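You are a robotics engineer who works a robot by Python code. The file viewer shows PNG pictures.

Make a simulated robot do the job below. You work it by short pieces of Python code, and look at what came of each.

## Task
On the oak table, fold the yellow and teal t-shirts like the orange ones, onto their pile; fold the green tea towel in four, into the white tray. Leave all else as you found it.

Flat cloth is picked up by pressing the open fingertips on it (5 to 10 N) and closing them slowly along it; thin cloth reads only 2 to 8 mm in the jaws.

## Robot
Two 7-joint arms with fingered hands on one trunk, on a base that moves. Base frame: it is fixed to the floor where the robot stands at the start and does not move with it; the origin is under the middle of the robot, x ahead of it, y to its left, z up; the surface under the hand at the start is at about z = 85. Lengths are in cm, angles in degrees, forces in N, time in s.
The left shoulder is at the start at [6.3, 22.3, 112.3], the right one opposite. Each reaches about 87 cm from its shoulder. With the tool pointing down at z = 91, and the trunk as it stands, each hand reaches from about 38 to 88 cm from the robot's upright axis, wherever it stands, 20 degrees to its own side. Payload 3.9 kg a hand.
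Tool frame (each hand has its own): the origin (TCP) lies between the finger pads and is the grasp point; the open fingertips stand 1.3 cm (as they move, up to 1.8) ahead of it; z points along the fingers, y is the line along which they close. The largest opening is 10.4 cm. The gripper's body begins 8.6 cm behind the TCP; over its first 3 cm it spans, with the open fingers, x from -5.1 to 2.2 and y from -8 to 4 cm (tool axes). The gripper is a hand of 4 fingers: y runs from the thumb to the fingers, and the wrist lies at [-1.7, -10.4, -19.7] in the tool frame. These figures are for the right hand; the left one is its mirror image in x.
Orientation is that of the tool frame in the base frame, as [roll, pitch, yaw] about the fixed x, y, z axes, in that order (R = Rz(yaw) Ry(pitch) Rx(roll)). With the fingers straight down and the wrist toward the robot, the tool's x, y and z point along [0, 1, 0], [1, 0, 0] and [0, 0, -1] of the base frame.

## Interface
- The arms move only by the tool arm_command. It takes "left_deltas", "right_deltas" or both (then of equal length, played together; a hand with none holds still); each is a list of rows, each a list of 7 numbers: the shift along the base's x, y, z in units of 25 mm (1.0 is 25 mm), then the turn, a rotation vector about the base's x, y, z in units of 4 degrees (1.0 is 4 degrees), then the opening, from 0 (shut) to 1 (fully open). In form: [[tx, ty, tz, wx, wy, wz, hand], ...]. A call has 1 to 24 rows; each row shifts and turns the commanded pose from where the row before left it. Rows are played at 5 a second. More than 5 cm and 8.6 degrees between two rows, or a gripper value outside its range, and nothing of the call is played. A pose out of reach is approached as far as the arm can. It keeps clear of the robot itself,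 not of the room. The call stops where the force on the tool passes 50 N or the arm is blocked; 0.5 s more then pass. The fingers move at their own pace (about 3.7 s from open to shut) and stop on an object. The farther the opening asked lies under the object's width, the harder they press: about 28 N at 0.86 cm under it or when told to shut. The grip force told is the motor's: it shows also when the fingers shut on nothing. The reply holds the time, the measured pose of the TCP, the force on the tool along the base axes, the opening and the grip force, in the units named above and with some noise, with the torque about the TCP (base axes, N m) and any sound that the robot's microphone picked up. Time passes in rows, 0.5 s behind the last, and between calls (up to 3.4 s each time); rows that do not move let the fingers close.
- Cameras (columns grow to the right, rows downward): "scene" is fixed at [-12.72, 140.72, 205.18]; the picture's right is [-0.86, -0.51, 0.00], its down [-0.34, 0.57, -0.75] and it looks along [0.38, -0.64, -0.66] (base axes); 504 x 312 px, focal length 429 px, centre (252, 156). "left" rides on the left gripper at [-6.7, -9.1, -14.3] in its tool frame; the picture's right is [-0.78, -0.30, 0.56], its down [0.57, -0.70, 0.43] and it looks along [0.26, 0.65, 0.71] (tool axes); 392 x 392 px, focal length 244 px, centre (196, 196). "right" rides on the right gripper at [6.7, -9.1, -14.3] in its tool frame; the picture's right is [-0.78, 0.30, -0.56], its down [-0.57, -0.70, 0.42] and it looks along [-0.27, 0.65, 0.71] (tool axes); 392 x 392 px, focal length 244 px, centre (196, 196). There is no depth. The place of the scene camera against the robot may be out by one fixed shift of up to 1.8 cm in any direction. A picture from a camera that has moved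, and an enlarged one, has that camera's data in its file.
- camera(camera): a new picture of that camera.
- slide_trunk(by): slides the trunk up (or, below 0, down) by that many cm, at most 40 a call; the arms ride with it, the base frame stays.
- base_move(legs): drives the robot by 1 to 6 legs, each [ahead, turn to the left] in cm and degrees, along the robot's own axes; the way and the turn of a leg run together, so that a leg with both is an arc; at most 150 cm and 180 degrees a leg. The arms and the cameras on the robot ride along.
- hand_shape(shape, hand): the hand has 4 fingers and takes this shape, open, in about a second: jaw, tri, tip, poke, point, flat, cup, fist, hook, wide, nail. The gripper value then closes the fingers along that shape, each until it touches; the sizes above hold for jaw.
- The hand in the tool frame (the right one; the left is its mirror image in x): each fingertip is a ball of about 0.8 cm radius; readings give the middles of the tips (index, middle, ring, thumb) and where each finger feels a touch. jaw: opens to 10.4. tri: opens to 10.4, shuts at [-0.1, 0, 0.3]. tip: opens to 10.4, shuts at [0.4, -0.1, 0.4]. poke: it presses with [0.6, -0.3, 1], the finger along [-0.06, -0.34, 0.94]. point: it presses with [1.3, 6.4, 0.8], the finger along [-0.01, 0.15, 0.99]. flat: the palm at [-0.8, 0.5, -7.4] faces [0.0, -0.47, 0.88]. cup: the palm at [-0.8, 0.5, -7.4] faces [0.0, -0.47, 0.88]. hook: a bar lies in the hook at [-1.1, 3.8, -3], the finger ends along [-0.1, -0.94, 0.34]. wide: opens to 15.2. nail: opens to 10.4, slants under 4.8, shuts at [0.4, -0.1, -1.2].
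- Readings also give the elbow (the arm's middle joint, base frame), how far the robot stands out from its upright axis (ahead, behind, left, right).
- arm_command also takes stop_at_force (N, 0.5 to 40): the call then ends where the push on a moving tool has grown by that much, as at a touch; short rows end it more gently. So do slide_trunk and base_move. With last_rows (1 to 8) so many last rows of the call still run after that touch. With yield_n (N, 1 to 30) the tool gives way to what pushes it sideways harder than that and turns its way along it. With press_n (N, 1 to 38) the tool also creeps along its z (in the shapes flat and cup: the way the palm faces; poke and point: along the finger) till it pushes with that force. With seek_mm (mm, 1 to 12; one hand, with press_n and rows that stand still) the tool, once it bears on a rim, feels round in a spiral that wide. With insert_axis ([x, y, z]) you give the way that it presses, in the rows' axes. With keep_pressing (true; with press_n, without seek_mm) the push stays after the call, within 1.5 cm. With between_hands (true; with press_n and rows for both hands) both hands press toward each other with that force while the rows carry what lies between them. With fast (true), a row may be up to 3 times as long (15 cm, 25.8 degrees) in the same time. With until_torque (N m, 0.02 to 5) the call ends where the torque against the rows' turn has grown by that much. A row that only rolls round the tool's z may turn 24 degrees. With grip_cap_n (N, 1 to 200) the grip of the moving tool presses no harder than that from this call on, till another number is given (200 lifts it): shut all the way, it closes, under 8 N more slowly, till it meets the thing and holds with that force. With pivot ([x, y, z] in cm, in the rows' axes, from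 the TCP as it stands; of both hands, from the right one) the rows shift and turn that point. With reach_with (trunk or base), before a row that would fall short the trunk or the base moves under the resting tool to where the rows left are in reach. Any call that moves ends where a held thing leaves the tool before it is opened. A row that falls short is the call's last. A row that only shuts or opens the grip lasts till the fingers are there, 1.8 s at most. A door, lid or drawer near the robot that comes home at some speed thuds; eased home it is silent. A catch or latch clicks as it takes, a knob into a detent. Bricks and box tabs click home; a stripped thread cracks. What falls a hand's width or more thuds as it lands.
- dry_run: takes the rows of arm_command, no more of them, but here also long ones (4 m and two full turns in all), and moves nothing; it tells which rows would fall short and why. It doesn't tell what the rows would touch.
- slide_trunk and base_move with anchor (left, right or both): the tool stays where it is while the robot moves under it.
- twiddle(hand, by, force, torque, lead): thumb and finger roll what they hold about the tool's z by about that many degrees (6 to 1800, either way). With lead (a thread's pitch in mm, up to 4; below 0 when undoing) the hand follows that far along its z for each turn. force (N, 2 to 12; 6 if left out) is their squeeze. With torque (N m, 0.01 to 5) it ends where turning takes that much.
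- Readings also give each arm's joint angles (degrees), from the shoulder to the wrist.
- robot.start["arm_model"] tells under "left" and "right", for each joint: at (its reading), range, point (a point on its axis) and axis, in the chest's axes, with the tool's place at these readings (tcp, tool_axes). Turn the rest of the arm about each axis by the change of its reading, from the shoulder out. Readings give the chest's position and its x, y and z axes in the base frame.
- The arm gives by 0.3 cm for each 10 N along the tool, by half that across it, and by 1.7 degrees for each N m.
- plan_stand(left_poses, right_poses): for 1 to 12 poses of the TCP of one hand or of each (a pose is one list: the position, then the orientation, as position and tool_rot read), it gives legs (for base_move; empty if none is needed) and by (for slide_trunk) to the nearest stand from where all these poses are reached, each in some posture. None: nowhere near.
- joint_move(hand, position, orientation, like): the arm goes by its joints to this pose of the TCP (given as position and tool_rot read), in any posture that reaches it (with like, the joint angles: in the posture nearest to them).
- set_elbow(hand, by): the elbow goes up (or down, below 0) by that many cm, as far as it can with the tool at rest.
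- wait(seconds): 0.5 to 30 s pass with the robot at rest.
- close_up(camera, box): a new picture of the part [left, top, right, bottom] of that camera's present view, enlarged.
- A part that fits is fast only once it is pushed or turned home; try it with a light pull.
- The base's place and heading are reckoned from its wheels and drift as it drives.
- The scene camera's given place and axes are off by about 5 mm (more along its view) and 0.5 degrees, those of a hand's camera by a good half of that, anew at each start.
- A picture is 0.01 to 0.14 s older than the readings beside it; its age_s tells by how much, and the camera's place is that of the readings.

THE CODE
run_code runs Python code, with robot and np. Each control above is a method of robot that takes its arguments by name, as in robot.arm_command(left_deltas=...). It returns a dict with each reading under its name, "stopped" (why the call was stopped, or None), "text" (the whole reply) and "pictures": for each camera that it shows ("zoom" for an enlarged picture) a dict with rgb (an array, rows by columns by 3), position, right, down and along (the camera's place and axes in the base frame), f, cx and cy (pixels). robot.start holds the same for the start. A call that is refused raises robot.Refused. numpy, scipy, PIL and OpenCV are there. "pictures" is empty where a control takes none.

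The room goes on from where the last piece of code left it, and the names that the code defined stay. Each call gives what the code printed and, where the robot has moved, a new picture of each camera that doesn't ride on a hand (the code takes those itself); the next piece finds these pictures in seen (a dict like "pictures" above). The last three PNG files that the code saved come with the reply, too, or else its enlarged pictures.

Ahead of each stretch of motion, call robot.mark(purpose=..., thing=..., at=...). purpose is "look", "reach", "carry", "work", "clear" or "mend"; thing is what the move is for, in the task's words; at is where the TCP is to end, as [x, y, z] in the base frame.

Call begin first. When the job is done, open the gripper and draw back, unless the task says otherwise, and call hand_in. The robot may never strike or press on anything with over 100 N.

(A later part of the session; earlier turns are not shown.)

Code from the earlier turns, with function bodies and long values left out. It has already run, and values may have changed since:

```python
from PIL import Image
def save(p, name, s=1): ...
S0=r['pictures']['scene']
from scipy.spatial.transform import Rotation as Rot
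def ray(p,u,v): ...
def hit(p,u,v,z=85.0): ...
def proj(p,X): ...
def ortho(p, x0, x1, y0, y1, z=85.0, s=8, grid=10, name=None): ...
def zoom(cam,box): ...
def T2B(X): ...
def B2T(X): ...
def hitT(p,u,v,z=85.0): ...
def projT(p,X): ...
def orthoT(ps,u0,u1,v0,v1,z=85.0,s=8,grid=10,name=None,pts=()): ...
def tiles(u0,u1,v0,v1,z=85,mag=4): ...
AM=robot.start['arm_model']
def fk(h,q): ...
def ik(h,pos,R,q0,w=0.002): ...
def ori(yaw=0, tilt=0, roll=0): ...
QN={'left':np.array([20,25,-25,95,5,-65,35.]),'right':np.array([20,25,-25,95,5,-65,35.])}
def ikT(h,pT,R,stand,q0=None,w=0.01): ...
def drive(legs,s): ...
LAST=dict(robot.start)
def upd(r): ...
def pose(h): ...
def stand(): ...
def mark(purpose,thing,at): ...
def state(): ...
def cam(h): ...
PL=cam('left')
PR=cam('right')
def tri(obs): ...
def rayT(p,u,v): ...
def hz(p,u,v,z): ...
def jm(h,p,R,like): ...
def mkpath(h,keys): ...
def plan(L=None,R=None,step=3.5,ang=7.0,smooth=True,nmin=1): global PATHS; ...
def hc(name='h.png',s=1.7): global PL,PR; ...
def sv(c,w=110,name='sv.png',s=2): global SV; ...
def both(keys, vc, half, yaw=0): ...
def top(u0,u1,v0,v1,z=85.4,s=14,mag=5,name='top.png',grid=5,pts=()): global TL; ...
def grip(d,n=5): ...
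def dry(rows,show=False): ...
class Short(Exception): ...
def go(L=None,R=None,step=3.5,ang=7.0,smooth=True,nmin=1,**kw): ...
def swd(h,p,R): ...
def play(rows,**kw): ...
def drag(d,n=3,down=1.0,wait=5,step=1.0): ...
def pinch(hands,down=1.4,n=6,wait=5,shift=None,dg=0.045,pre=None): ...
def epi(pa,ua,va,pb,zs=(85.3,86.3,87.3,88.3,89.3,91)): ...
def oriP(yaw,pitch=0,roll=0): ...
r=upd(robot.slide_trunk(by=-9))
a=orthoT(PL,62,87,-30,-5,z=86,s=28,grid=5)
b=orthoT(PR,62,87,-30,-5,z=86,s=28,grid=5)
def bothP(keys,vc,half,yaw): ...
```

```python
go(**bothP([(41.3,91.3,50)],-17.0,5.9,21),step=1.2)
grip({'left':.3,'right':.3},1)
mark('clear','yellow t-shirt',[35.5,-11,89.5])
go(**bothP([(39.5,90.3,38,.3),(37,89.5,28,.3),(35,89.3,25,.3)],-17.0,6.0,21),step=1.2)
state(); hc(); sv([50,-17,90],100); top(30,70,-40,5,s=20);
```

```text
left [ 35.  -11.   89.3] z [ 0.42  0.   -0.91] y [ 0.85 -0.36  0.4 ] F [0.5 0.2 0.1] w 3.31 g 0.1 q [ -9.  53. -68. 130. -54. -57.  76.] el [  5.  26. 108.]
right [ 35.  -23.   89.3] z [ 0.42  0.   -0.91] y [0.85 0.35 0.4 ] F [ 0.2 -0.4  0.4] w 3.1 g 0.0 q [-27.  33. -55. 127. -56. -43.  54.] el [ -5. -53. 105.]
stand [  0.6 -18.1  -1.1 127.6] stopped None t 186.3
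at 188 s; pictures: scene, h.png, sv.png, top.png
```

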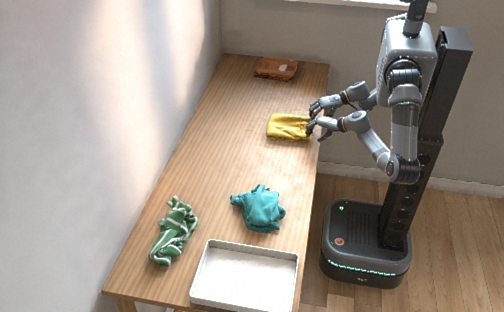

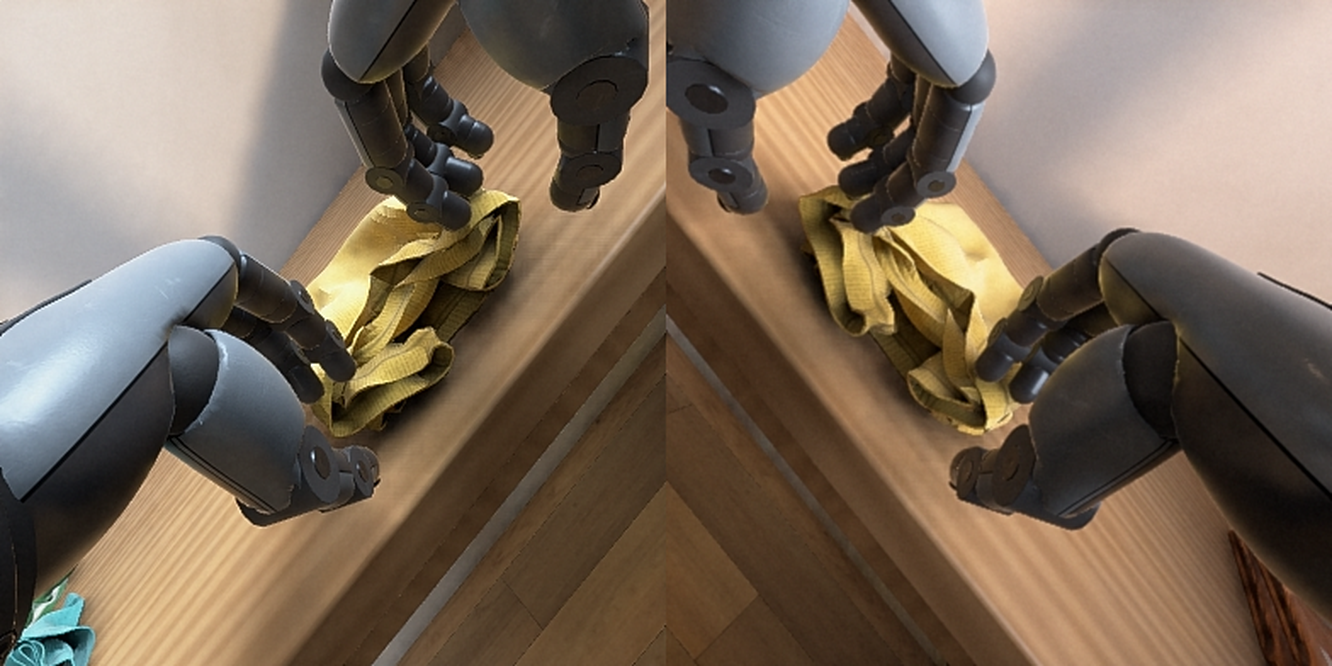

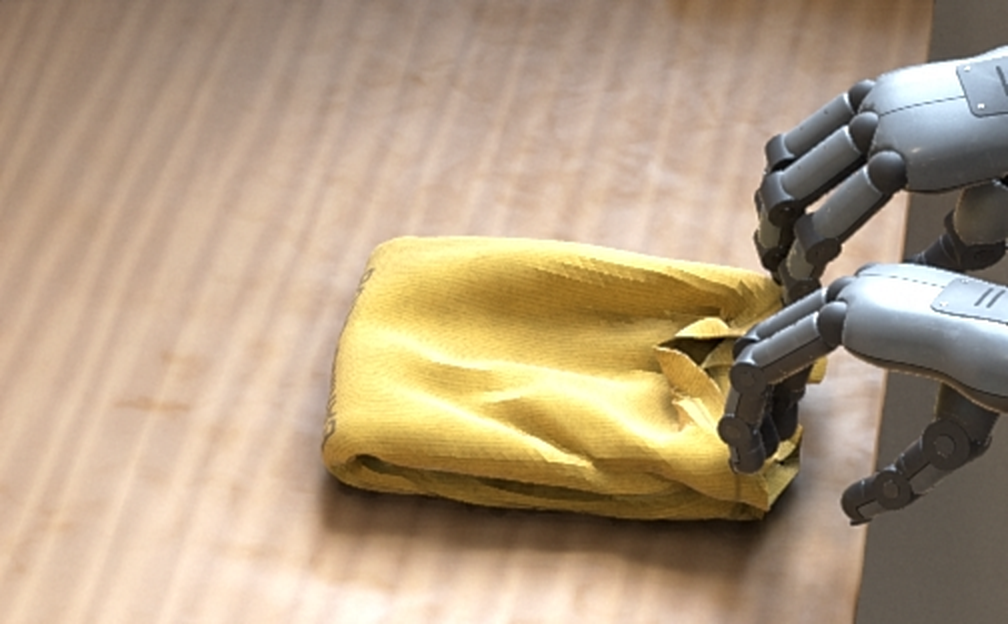

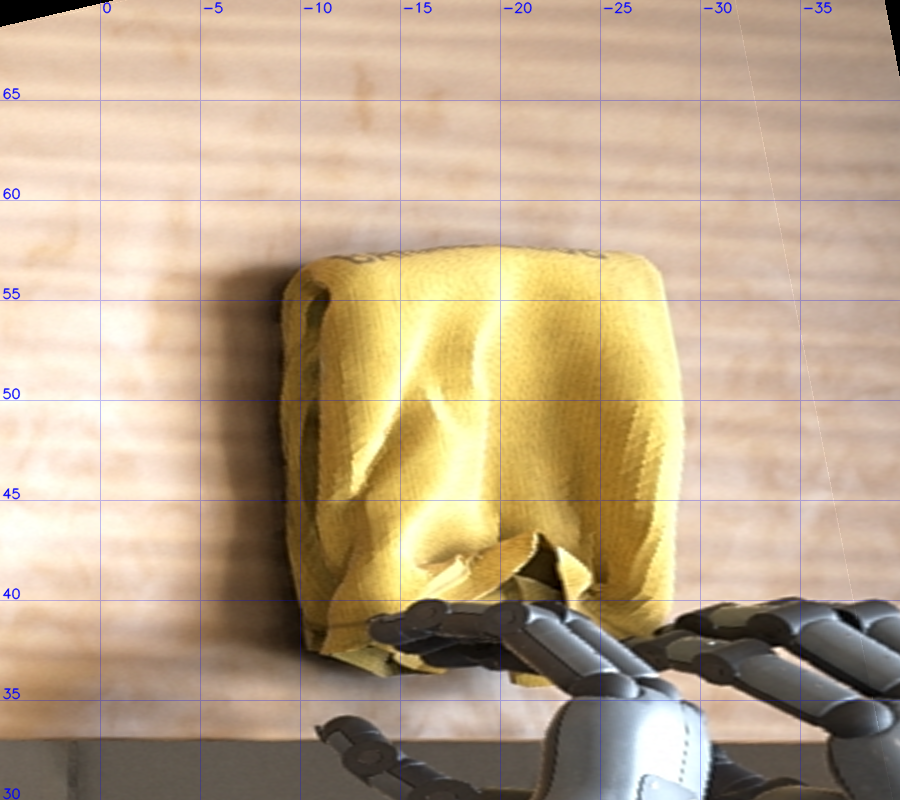

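```python
Zw=zoom('scene',[330,150,504,258]); save(Zw,'a.png',2)
Zs=zoom('scene',[215,0,450,100]); save(Zs,'b.png',2.5)
for u,v in [(1040,537),(1500,622),(1300,583)]: print('floor',hz(S0,u/3,v/3,0).round(1))
def hv(p,u,v,vv):
    o,d=rayT(p,u,v); return o+d*(vv-o[1])/d[1]
for vv in [-78,-82,-86]: print(vv,hv(S0,1305/3,36/3,vv).round(1),hv(S0,860/3,1/3,vv).round(1))
print('table end',hz(S0,672/3,160/3,85.1).round(1),hz(S0,988/3,192/3,85.1).round(1))
Zp=zoom('scene',[245,50,305,87]); save(Zp,'c.png',2.5)
```

```text
floor [ 11.1 -80.5   0. ]
floor [-85.5 -73.3   0. ]
floor [-45.2 -77.    0. ]
-78 [-13.8 -78.  120.3] [ 58.5 -78.  120.5]
-82 [-14.7 -82.  118.7] [ 59.  -82.  118.9]
-86 [-15.6 -86.  117.1] [ 59.4 -86.  117.4]
table end [ 93.9 -82.1  85.1] [ 33.  -81.5  85.1]
at 189 s; pictures: a.png, b.png, c.png
```

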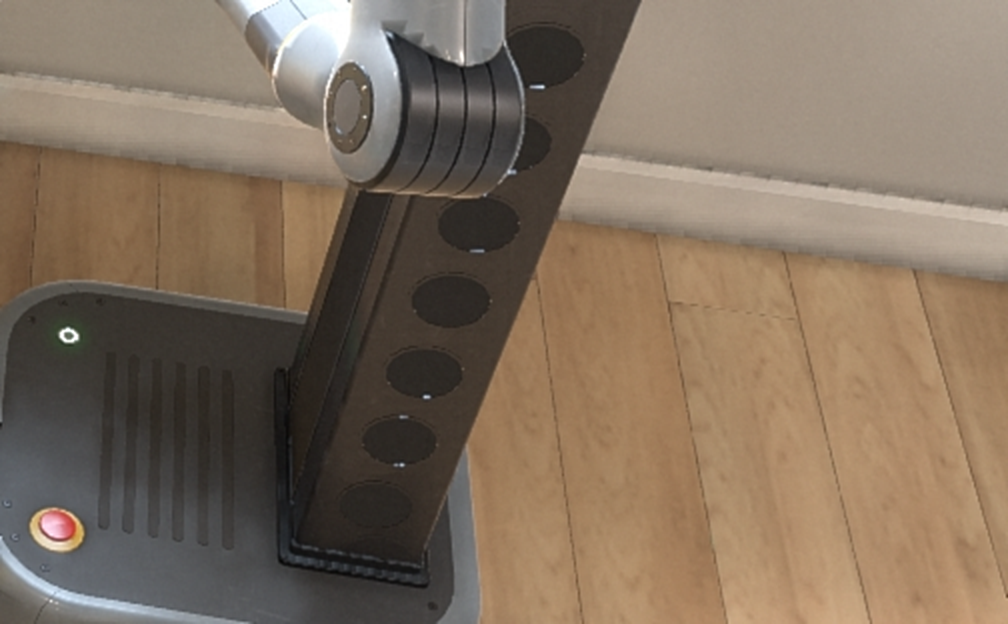

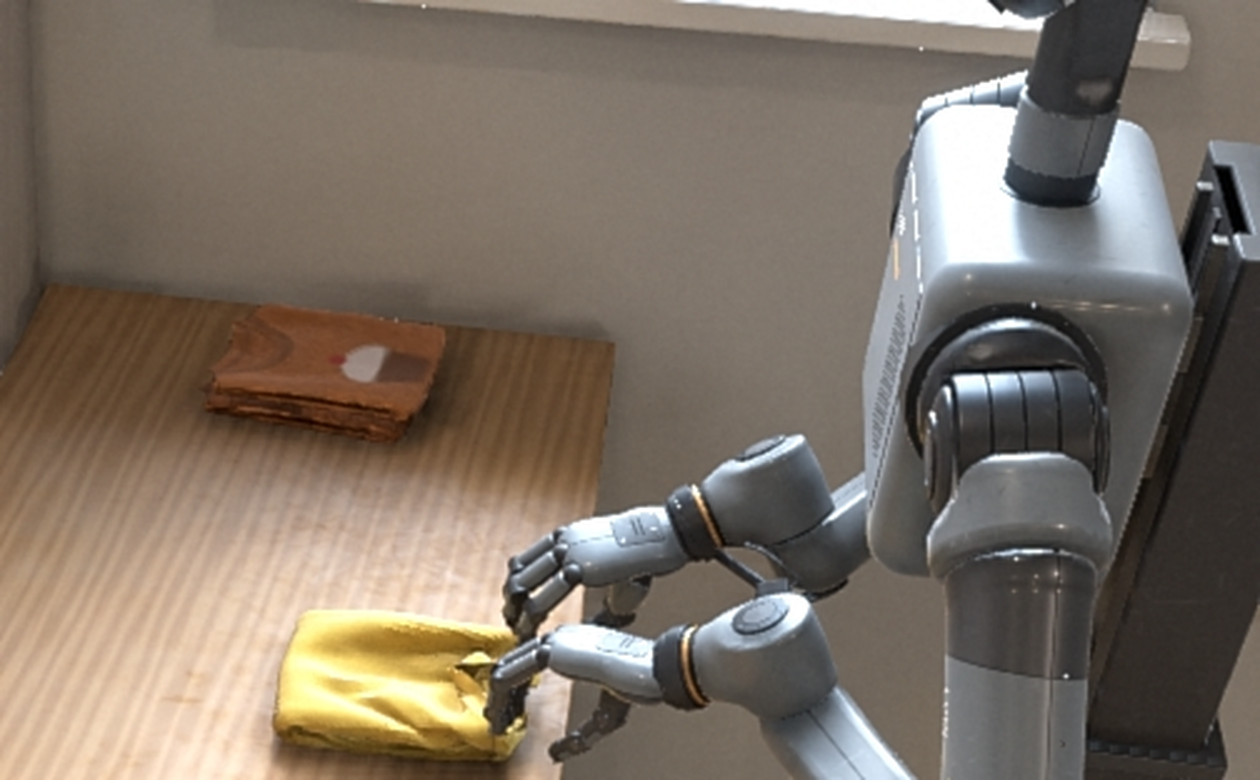

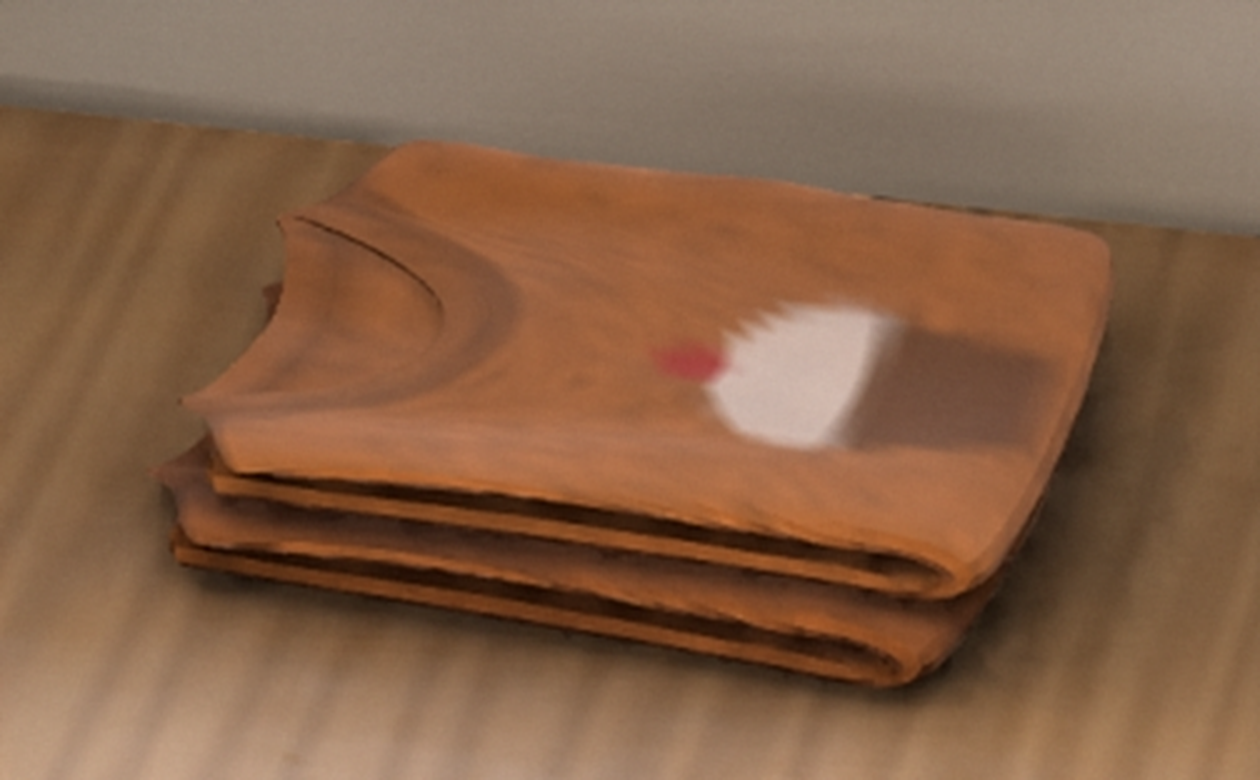

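```python
for u,v in [(0,140),(560,220),(1008,282)]: print('floor',hz(Zw,u/2,v/2,0).round(1))
mark('work','yellow t-shirt',[35.5,-17.5,89])
go(L=[([39,-8,92],oriP(-21,22),.3),([48,-1,95],oriP(-25,10),.4),([54,2,95],oriP(-28,0),.45),([54,2,95],None),([54,2,95],None),([54,2,95],None)],
   R=[([38,-23,92],oriP(21,22),.2),([44,-20,92.5],oriP(15,15),.1),([45,-17.6,89.6],oriP(10,10),.1),([41.5,-17.6,89.1],oriP(10,10),.1),([38.5,-17.6,88.7],oriP(10,10),.1),([35.5,-17.6,88.6],oriP(10,10),.1)],step=1.8)
state(); hc(); sv([50,-17,90],100); top(30,70,-40,5,s=20);
```

```text
floor [ 22.9 -83.    0. ]
floor [-41.4 -82.1   0. ]
floor [-89.8 -81.7  -0. ]
left [54.  2. 95.] z [ 0. -0. -1.] y [ 0.88 -0.47  0.  ] F [ 0.4 -0.   0.2] w 4.61 g 0.0 q [ 33.  78. -57. 124.  45. -42.  39.] el [ 20.  31. 123.]
right [ 35.5 -17.6  88.6] z [ 0.18 -0.   -0.98] y [0.97 0.17 0.17] F [ 0.3 -0.4  0.3] w 0.87 g 0.0 q [-16.  18. -62. 123. -42. -69.  51.] el [  0. -47. 100.]
stand [  0.6 -18.1  -1.1 127.7] stopped None t 193.1
at 193 s; pictures: scene, h.png, sv.png, top.png
```

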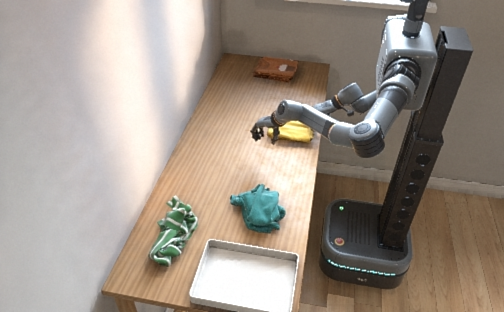

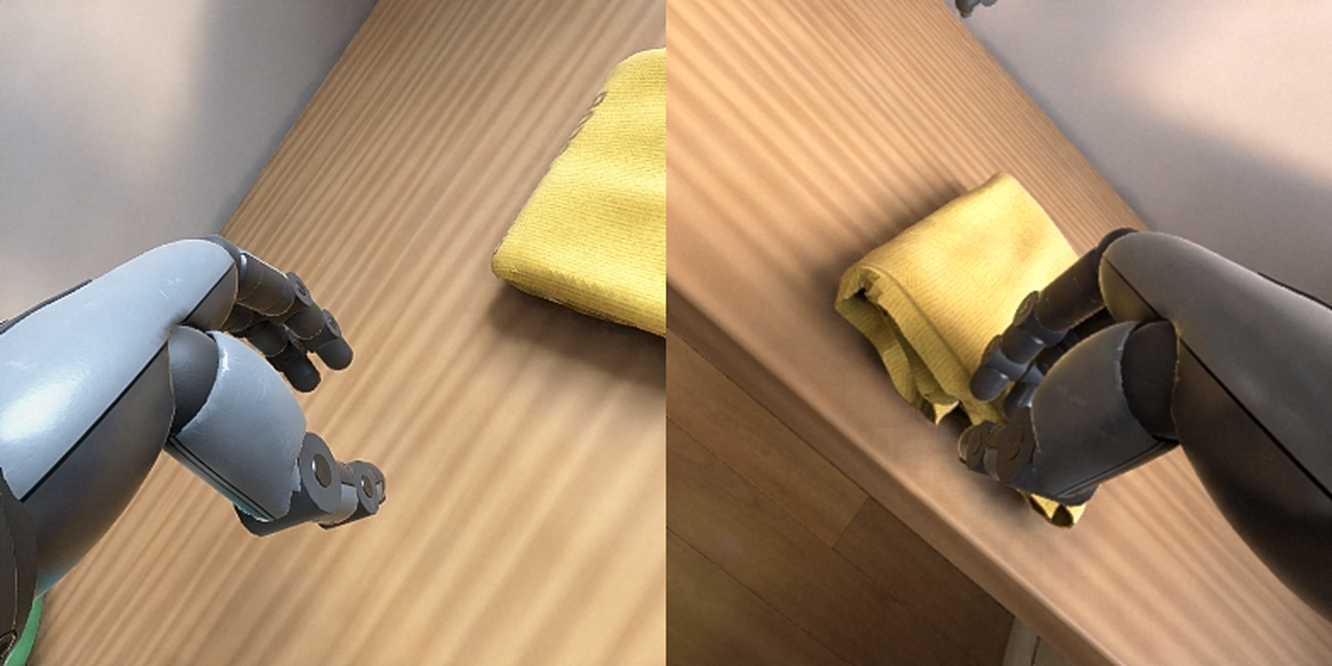

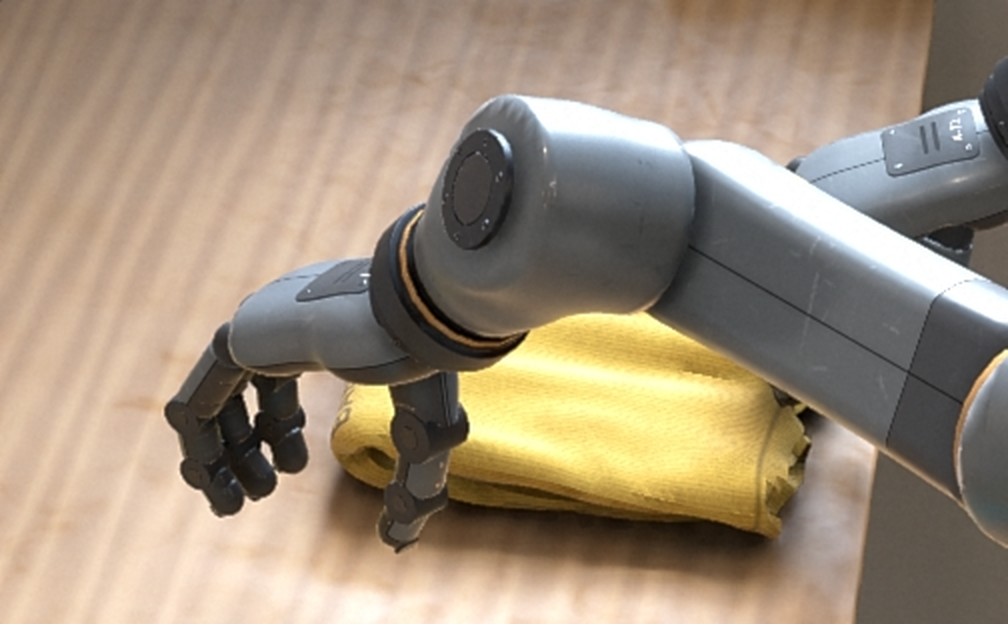

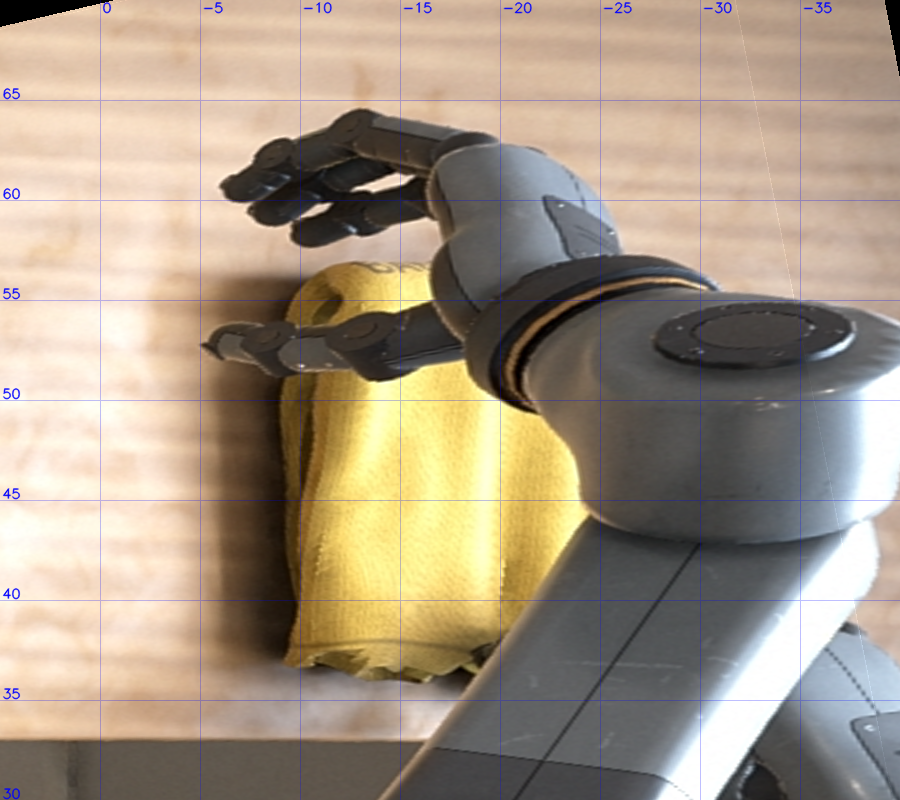

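```python
def armpts(h,q,st):
    su,sv_,sh,cz=st; Rs=Rot.from_euler('z',sh,degrees=True).as_matrix(); o=np.array([su,sv_,cz])
    p,R,pts=fk(h,q)
    m=AM[h]; Rr=np.eye(3); ax=[]
    for i in range(7):
        a=np.array(m['axis'][i]);a=a/np.linalg.norm(a); ax.append(Rr@a)
        Rr=Rr@Rot.from_rotvec(a*np.radians(q[i]-m['at'][i])).as_matrix()
    w5=pts[4]+ax[4]*((pts[5]-pts[4])@ax[4])
    return {k:Rs@v+o for k,v in dict(sh=pts[1],el=pts[3],fa=pts[4],w5=w5,w=pts[5],tcp=p).items()}
def oriY(rot,yaw,pitch): return Rot.from_euler('z',rot,degrees=True).as_matrix()@oriP(yaw,pitch)
for st in [(12,-22,-35,124),(14,-26,-38,122)]:
  print(st)
  for h,vv,yw in [('left',6,-36),('right',-6,6)]:
    q=QN[h]
    for (u,vc,z,pt) in [(55,-50,112,75),(70,-68,110,75),(62,-67,103,72),(55,-66.5,96,65),(50,-66,93,35)]:
        q,e,el=ikT(h,[u,vc+vv,z],oriY(-6,yw,pt),st,q0=(q+QN[h])/2); a=armpts(h,q,st)
        print(h,(u,z,pt),q.round(0),round(e,1),{k:a[k].round(0).tolist() for k in ['el','w5','w']})
```

```text
(12, -22, -35, 124)
left (55, 112, 75) [ 18.  32. -62. 125. -73. -80.  45.] 0.0 {'el': [46.0, -4.0, 100.0], 'w5': [36.0, -36.0, 104.0], 'w': [35.0, -34.0, 110.0]}
left (70, 110, 75) [ 44.  17. -57.  77. -61. -66.  63.] 0.0 {'el': [51.0, -18.0, 105.0], 'w5': [52.0, -52.0, 102.0], 'w': [50.0, -52.0, 108.0]}
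left (62, 103, 72) [ 38.  14. -65.  79. -65. -76.  65.] 0.0 {'el': [48.0, -18.0, 102.0], 'w5': [44.0, -51.0, 96.0], 'w': [42.0, -51.0, 102.0]}
left (55, 96, 65) [ 33.   8. -72.  77. -64. -82.  69.] 0.0 {'el': [44.0, -18.0, 100.0], 'w5': [36.0, -50.0, 92.0], 'w': [35.0, -51.0, 98.0]}
left (50, 93, 35) [ 25.   2. -64.  89. -43. -83.  59.] 0.0 {'el': [40.0, -18.0, 98.0], 'w5': [31.0, -51.0, 99.0], 'w': [33.0, -51.0, 105.0]}
right (55, 112, 75) [ -5.  14. -29. 123. -10.   0.  15.] 0.0 {'el': [1.0, -49.0, 96.0], 'w5': [34.0, -51.0, 105.0], 'w': [33.0, -57.0, 107.0]}
right (70, 110, 75) [ 32.  21. -24.  73.   7.  19.  20.] 0.0 {'el': [16.0, -61.0, 103.0], 'w5': [49.0, -69.0, 103.0], 'w': [48.0, -74.0, 105.0]}
right (62, 103, 72) [ 17.  26. -24.  85.   5.  21.  20.] 0.0 {'el': [8.0, -60.0, 99.0], 'w5': [41.0, -68.0, 97.0], 'w': [40.0, -73.0, 99.0]}
right (55, 96, 65) [  5.  32. -24.  91.   4.  22.  22.] 0.0 {'el': [1.0, -59.0, 99.0], 'w5': [34.0, -68.0, 92.0], 'w': [33.0, -73.0, 95.0]}
right (50, 93, 35) [  8.  59. -35. 110.  17.  -9.  32.] 0.0 {'el': [-4.0, -67.0, 108.0], 'w5': [29.0, -68.0, 100.0], 'w': [30.0, -73.0, 103.0]}
(14, -26, -38, 122)
left (55, 112, 75) [ 10.  37. -62. 136. -77. -82.  41.] 0.0 {'el': [48.0, -5.0, 98.0], 'w5': [36.0, -36.0, 104.0], 'w': [35.0, -34.0, 110.0]}
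left (70, 110, 75) [ 36.  24. -52.  93. -61. -69.  55.] 0.0 {'el': [53.0, -19.0, 101.0], 'w5': [51.0, -53.0, 102.0], 'w': [50.0, -52.0, 108.0]}
left (62, 103, 72) [ 30.  20. -62.  95. -67. -78.  58.] 0.0 {'el': [50.0, -18.0, 99.0], 'w5': [43.0, -52.0, 96.0], 'w': [42.0, -51.0, 102.0]}
left (55, 96, 65) [ 26.  15. -69.  91. -68. -85.  63.] 0.0 {'el': [47.0, -19.0, 97.0], 'w5': [36.0, -51.0, 91.0], 'w': [35.0, -51.0, 98.0]}
left (50, 93, 35) [ 19.   8. -64. 103. -47. -88.  55.] 0.0 {'el': [42.0, -19.0, 95.0], 'w5': [31.0, -51.0, 99.0], 'w': [33.0, -51.0, 105.0]}
right (55, 112, 75) [ -7.  11. -36. 128. -15.  -4.  14.] 0.0 {'el': [2.0, -50.0, 93.0], 'w5': [34.0, -51.0, 105.0], 'w': [33.0, -57.0, 107.0]}
right (70, 110, 75) [ 29.  17. -25.  83.   4.  12.  20.] 0.0 {'el': [16.0, -63.0, 99.0], 'w5': [49.0, -69.0, 103.0], 'w': [48.0, -74.0, 105.0]}
right (62, 103, 72) [ 13.  23. -26.  94.   2.  15.  20.] 0.0 {'el': [7.0, -62.0, 96.0], 'w5': [41.0, -68.0, 97.0], 'w': [40.0, -73.0, 99.0]}
right (55, 96, 65) [  2.  30. -27. 101.   2.  16.  21.] 0.0 {'el': [0.0, -61.0, 96.0], 'w5': [33.0, -67.0, 92.0], 'w': [33.0, -73.0, 95.0]}
right (50, 93, 35) [  5.  56. -34. 119.  17. -16.  28.] 0.0 {'el': [-4.0, -69.0, 105.0], 'w5': [29.0, -67.0, 100.0], 'w': [30.0, -73.0, 103.0]}
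at 193 s; pictures: none, as the robot has not moved
```

```python
mark('reach','yellow t-shirt',[54.5,-12,87])
go(L=[([54.5,-2,95],ori(-30,0),.45),([54.8,-8,94],ori(-35,0),.45),([54.8,-11.8,90.5],ori(-36,0),.45)],
   R=[([38,-20,92],oriP(10,10),.2),([49,-25,94],ori(7,0),.4),([54.5,-24,90.5],ori(6,0),.45)],step=2.6)
state(); hc(s=2)
a=orthoT(PL,42,67,-30,-5,z=87,s=28,grid=5);b=orthoT(PR,42,67,-30,-5,z=87,s=28,grid=5)
Image.fromarray(np.hstack([a,b])).save('a.png')
```

```text
left [ 54.7 -11.8  90.5] z [-0.  0. -1.] y [ 0.81 -0.58 -0.  ] F [-0.1  0.5  0. ] w 4.61 g 0.0 q [ 40.  53. -66. 113.  34. -50.  41.] el [ 27.  23. 115.]
right [ 54.5 -24.1  90.6] z [-0.    0.01 -1.  ] y [ 0.99  0.11 -0.  ] F [-0.2 -0.2  0.4] w 4.41 g 0.1 q [ 12.  12. -37. 107.  -4. -78.  36.] el [ 16. -45. 100.]
stand [  0.6 -18.1  -1.1 127.6] stopped None t 195.8
at 196 s; pictures: scene, h.png, a.png
```

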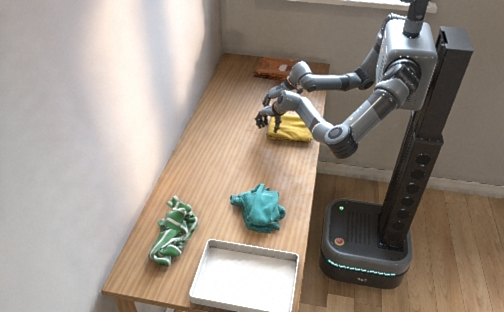

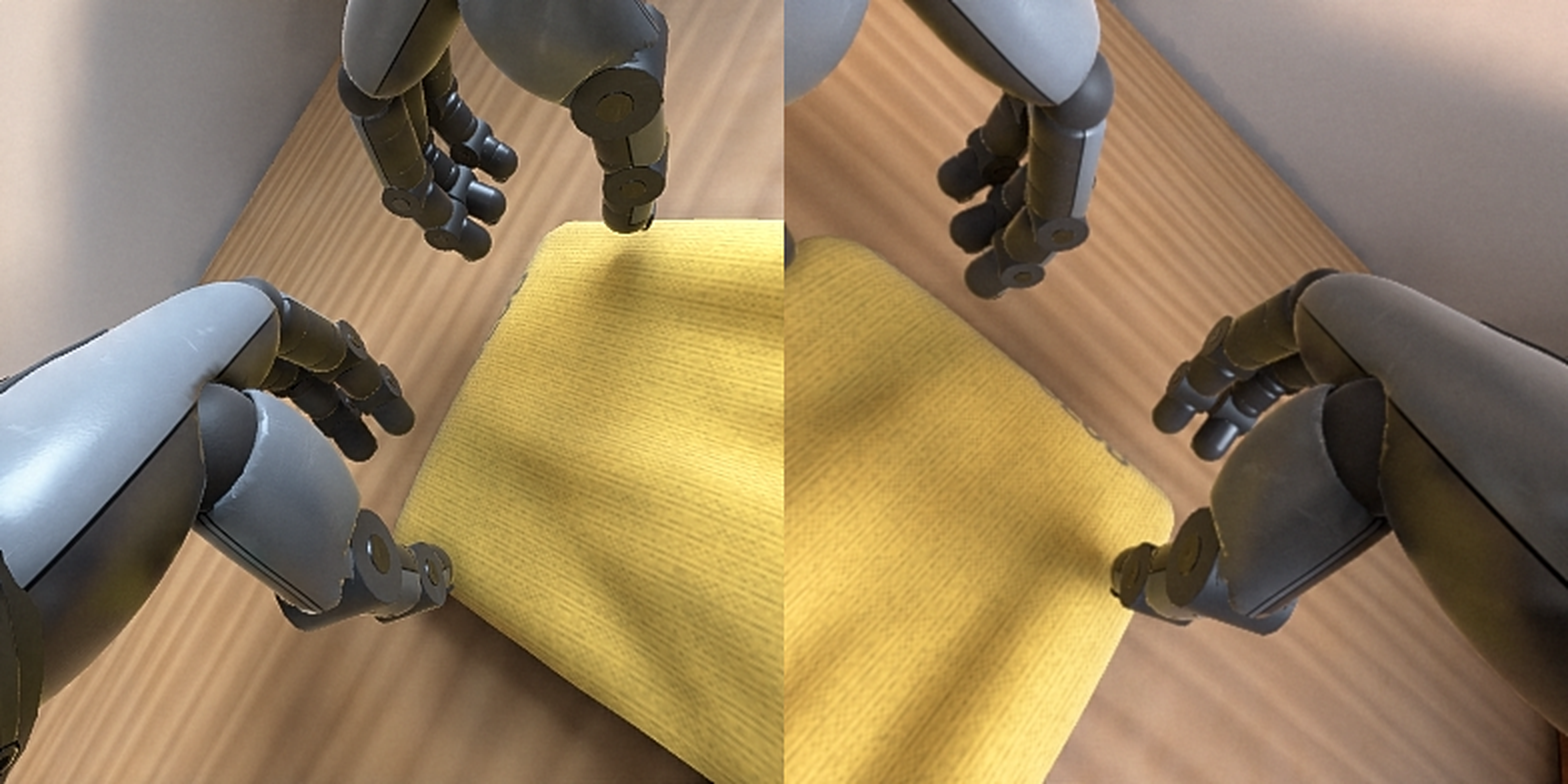

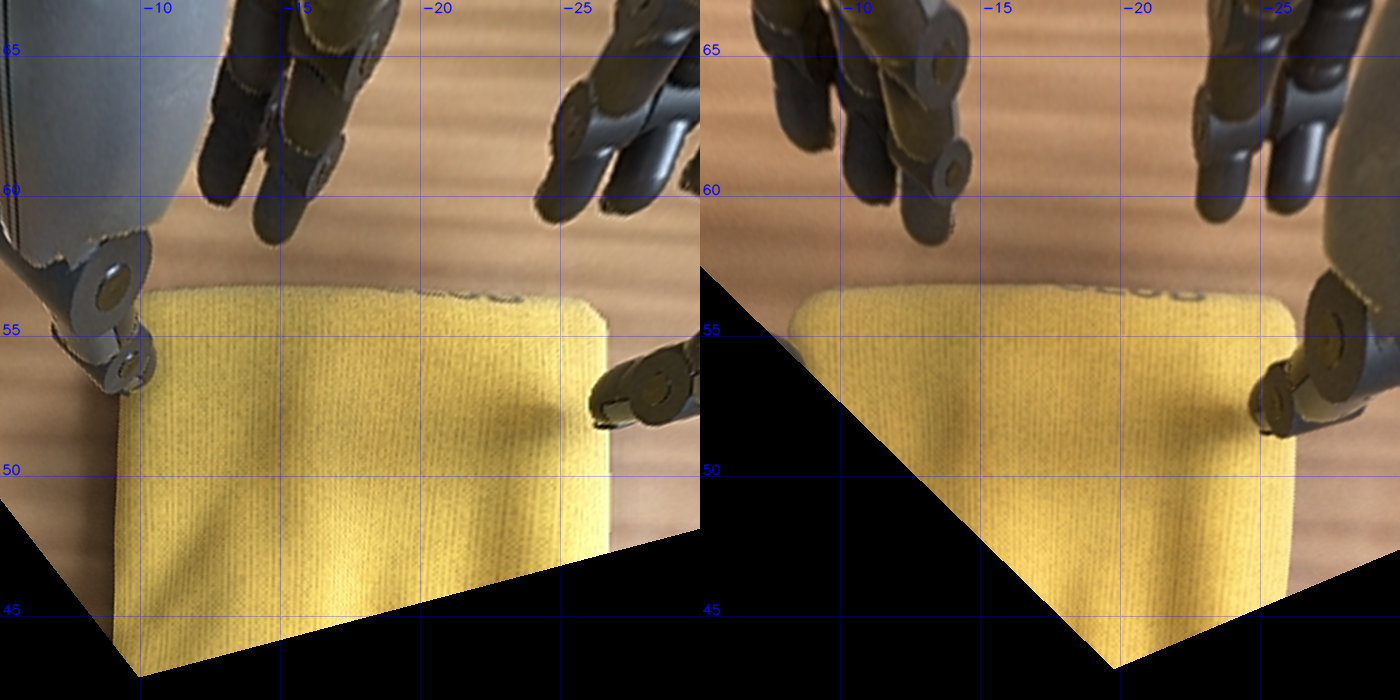

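```python
pinch(['left','right'],down=3.0,n=6,pre={'left':[.7,-.5,0],'right':[.2,.1,0]})
hc('a.png')
assert min(LAST['left_grip_width'],LAST['right_grip_width'])>0.2
pl,_=pose('left');pr,_=pose('right'); HALF=(pl[1]-pr[1])/2; VC=(pl[1]+pr[1])/2; DU=(pl[0]-pr[0])/2
def carry(keys,yl=-36,yr=6):
    # keys: (u,vc,z,pitch,rot[,grip])
    L=[];R=[]
    for k in keys:
        Rz=Rot.from_euler('z',k[4],degrees=True).as_matrix(); d=Rz@[DU*np.cos(np.radians(k[3])),HALF,DU*np.sin(np.radians(k[3]))]; c=np.array(k[:3],float); g=k[5] if len(k)>5 else None
        L.append((c+d,Rz@oriP(yl,k[3]),g));R.append((c-d,Rz@oriP(yr,k[3]),g))
    return dict(L=L,R=R)
mark('carry','yellow t-shirt',[57,-12,111])
go(**carry([(55,VC,90,5,0),(55,VC,100,40,0),(57,VC,111,72,0)]),step=2.2)
state(); hc(); sv([55,-17,100],120);
```

```text
left [ 55.4 -12.4  86.4] z [ 0. -0. -1.] y [ 0.81 -0.58  0.  ] F [0.1 0.2 6.9] w 1.01 g 27.8 q [ 38.  49. -67. 106.  30. -46.  41.] el [ 26.  22. 113.]
right [ 54.7 -23.8  86.8] z [ 0.    0.01 -1.  ] y [0.99 0.11 0.  ] F [-0.7 -0.5  6.3] w 0.99 g 28.0 q [ 11.  12. -38. 102.  -6. -72.  38.] el [ 15. -45. 100.]
stand [  0.6 -18.1  -1.1 127.7] stopped None t 202.3
left [ 57.2 -12.4 110.8] z [ 0.95  0.01 -0.31] y [ 0.26 -0.59  0.76] F [-0.  -0.3 -0.9] w 0.78 g 28.5 q [ 14.  47. -47. 117. -72. -37.  75.] el [ 17.  23. 108.]
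right [ 56.9 -23.9 110.2] z [ 0.95 -0.   -0.31] y [0.31 0.1  0.95] F [-0.1 -0.1 -0.6] w 0.81 g 28.4 q [  2.  22. -38. 109. -94. -38.  98.] el [ 11. -50. 100.]
stand [  0.6 -18.1  -1.1 127.7] stopped None t 205.8
at 207 s; pictures: scene, a.png, h.png, sv.png
```

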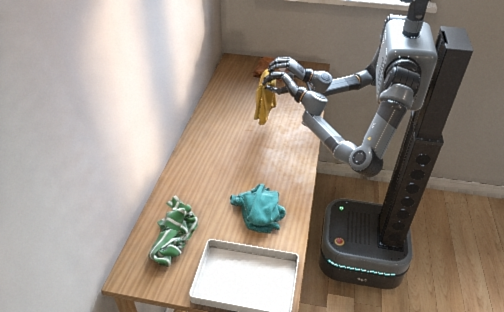

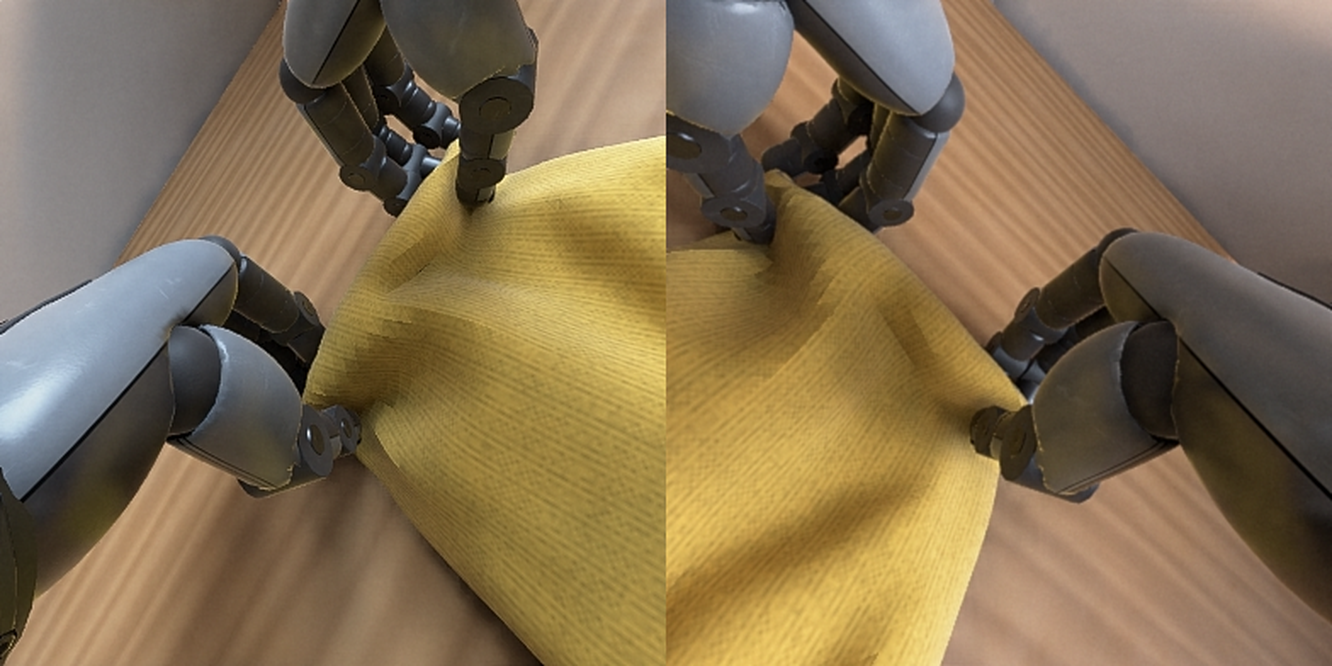

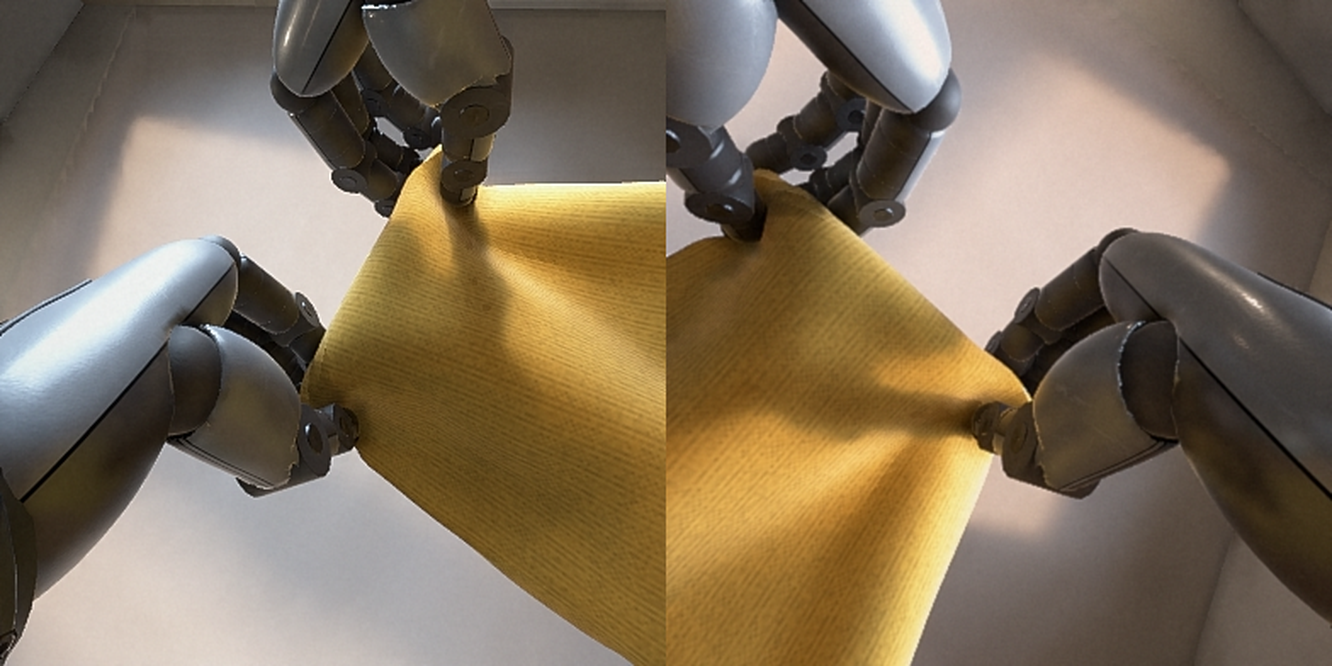

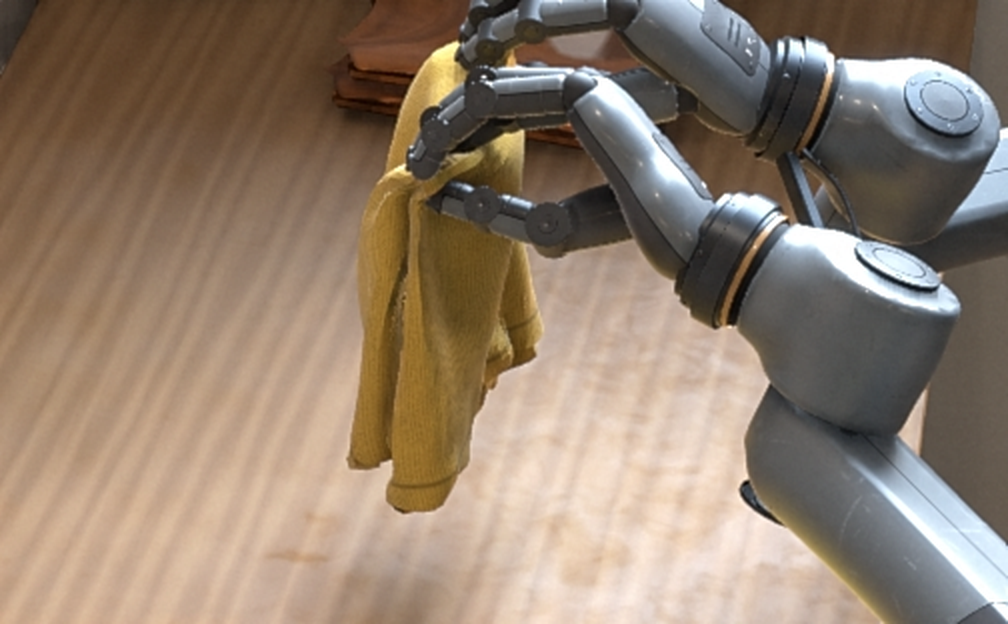

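```python
print(hv(SV,415/2,512/2,-9.5).round(1),hv(SV,365/2,468/2,-10).round(1),hv(SV,537/2,355/2,-25.5).round(1))
mark('carry','yellow t-shirt',[70,-62,112])
r=upd(robot.base_move(legs=[[12,-34]])); print(r['stopped']); state()
```

```text
[58.2 -9.5 92.2] [ 60.9 -10.   94.3] [ 54.2 -25.5  91.6]
None
left [ 61.8 -48.2 110.9] z [ 0.79 -0.53 -0.31] y [-0.12 -0.63  0.76] F [ 0.4 -0.4 -0.4] w 0.78 g 28.0 q [ 14.  48. -47. 117. -72. -36.  76.] el [ 48.   4. 108.]
right [ 55.1 -57.7 110.3] z [ 0.79 -0.53 -0.31] y [ 0.31 -0.09  0.95] F [0.1 0.3 0. ] w 0.75 g 27.7 q [  2.  22. -37. 109. -94. -38.  98.] el [  2. -53. 100.]
stand [ 11.6 -21.6 -34.5 127.7] stopped None t 209.5
at 210 s; pictures: scene
```

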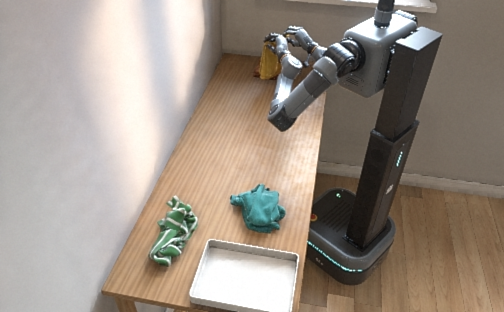

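```python
def check(rows):
    for h in rows:
        q=np.array(LAST[h+'_joint angles']); pp,rr=PATHS[h]; st=stand(); mn={}
        for p,R in zip(pp,rr.as_matrix()):
            q,e,el=ikT(h,p,R,st,q0=q,w=.02); a=armpts(h,q,st)
            for k in ['el','w5','w']:
                mn[k+'v']=min(mn.get(k+'v',1e9),round(a[k][1],0)); mn[k+'z']=min(mn.get(k+'z',1e9),round(a[k][2],0))
        print(h,{k:float(v) for k,v in mn.items()},q.round(0),round(e,1))
def arms():
    for h in ['left','right']:
        a=armpts(h,np.array(LAST[h+'_joint angles']),stand()); print(h,{k:a[k].round(0).tolist() for k in ['el','w5','w']})
rows=plan(**carry([(65,-61,110.5,72,-18),(71.5,-67.8,109,72,-4)]),step=2.2); check(rows)
if dry(rows): play(rows)
state(); arms(); sv([62,-66,97],80); hc()
```

```text
left {'elv': -19.0, 'elz': 105.0, 'w5v': -53.0, 'w5z': 102.0, 'wv': -53.0, 'wz': 108.0} [ 41.  10. -49.  67. -70. -60.  67.] 0.0
right {'elv': -71.0, 'elz': 100.0, 'w5v': -76.0, 'w5z': 101.0, 'wv': -70.0, 'wz': 106.0} [ 62.  48. -83.  65. -90. -43. 169.] 4.7
11 rows: ['right hand would fall short: row 10, 11 (row 10: joint 7 at its end (1 is at the shoulder); short by 1.9 cm and 3.0 degrees; another posture of the arm reaches the last pose; with reach_with the robot looks for a place from which the rows are in reach)']
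left [ 61.8 -48.2 110.9] z [ 0.79 -0.53 -0.31] y [-0.12 -0.63  0.76] F [ 0.4 -0.4 -0.4] w 0.78 g 28.0 q [ 14.  48. -47. 117. -72. -36.  76.] el [ 48.   4. 108.]
right [ 55.1 -57.7 110.3] z [ 0.79 -0.53 -0.31] y [ 0.31 -0.09  0.95] F [0.1 0.3 0. ] w 0.75 g 27.7 q [  2.  22. -37. 109. -94. -38.  98.] el [  2. -53. 100.]
stand [ 11.6 -21.6 -34.5 127.7] stopped None t 209.5
left {'el': [48.0, 4.0, 108.0], 'w5': [51.0, -30.0, 104.0], 'w': [49.0, -30.0, 110.0]}
right {'el': [2.0, -53.0, 100.0], 'w5': [36.0, -50.0, 101.0], 'w': [35.0, -48.0, 107.0]}
at 211 s; pictures: scene, sv.png, h.png
```

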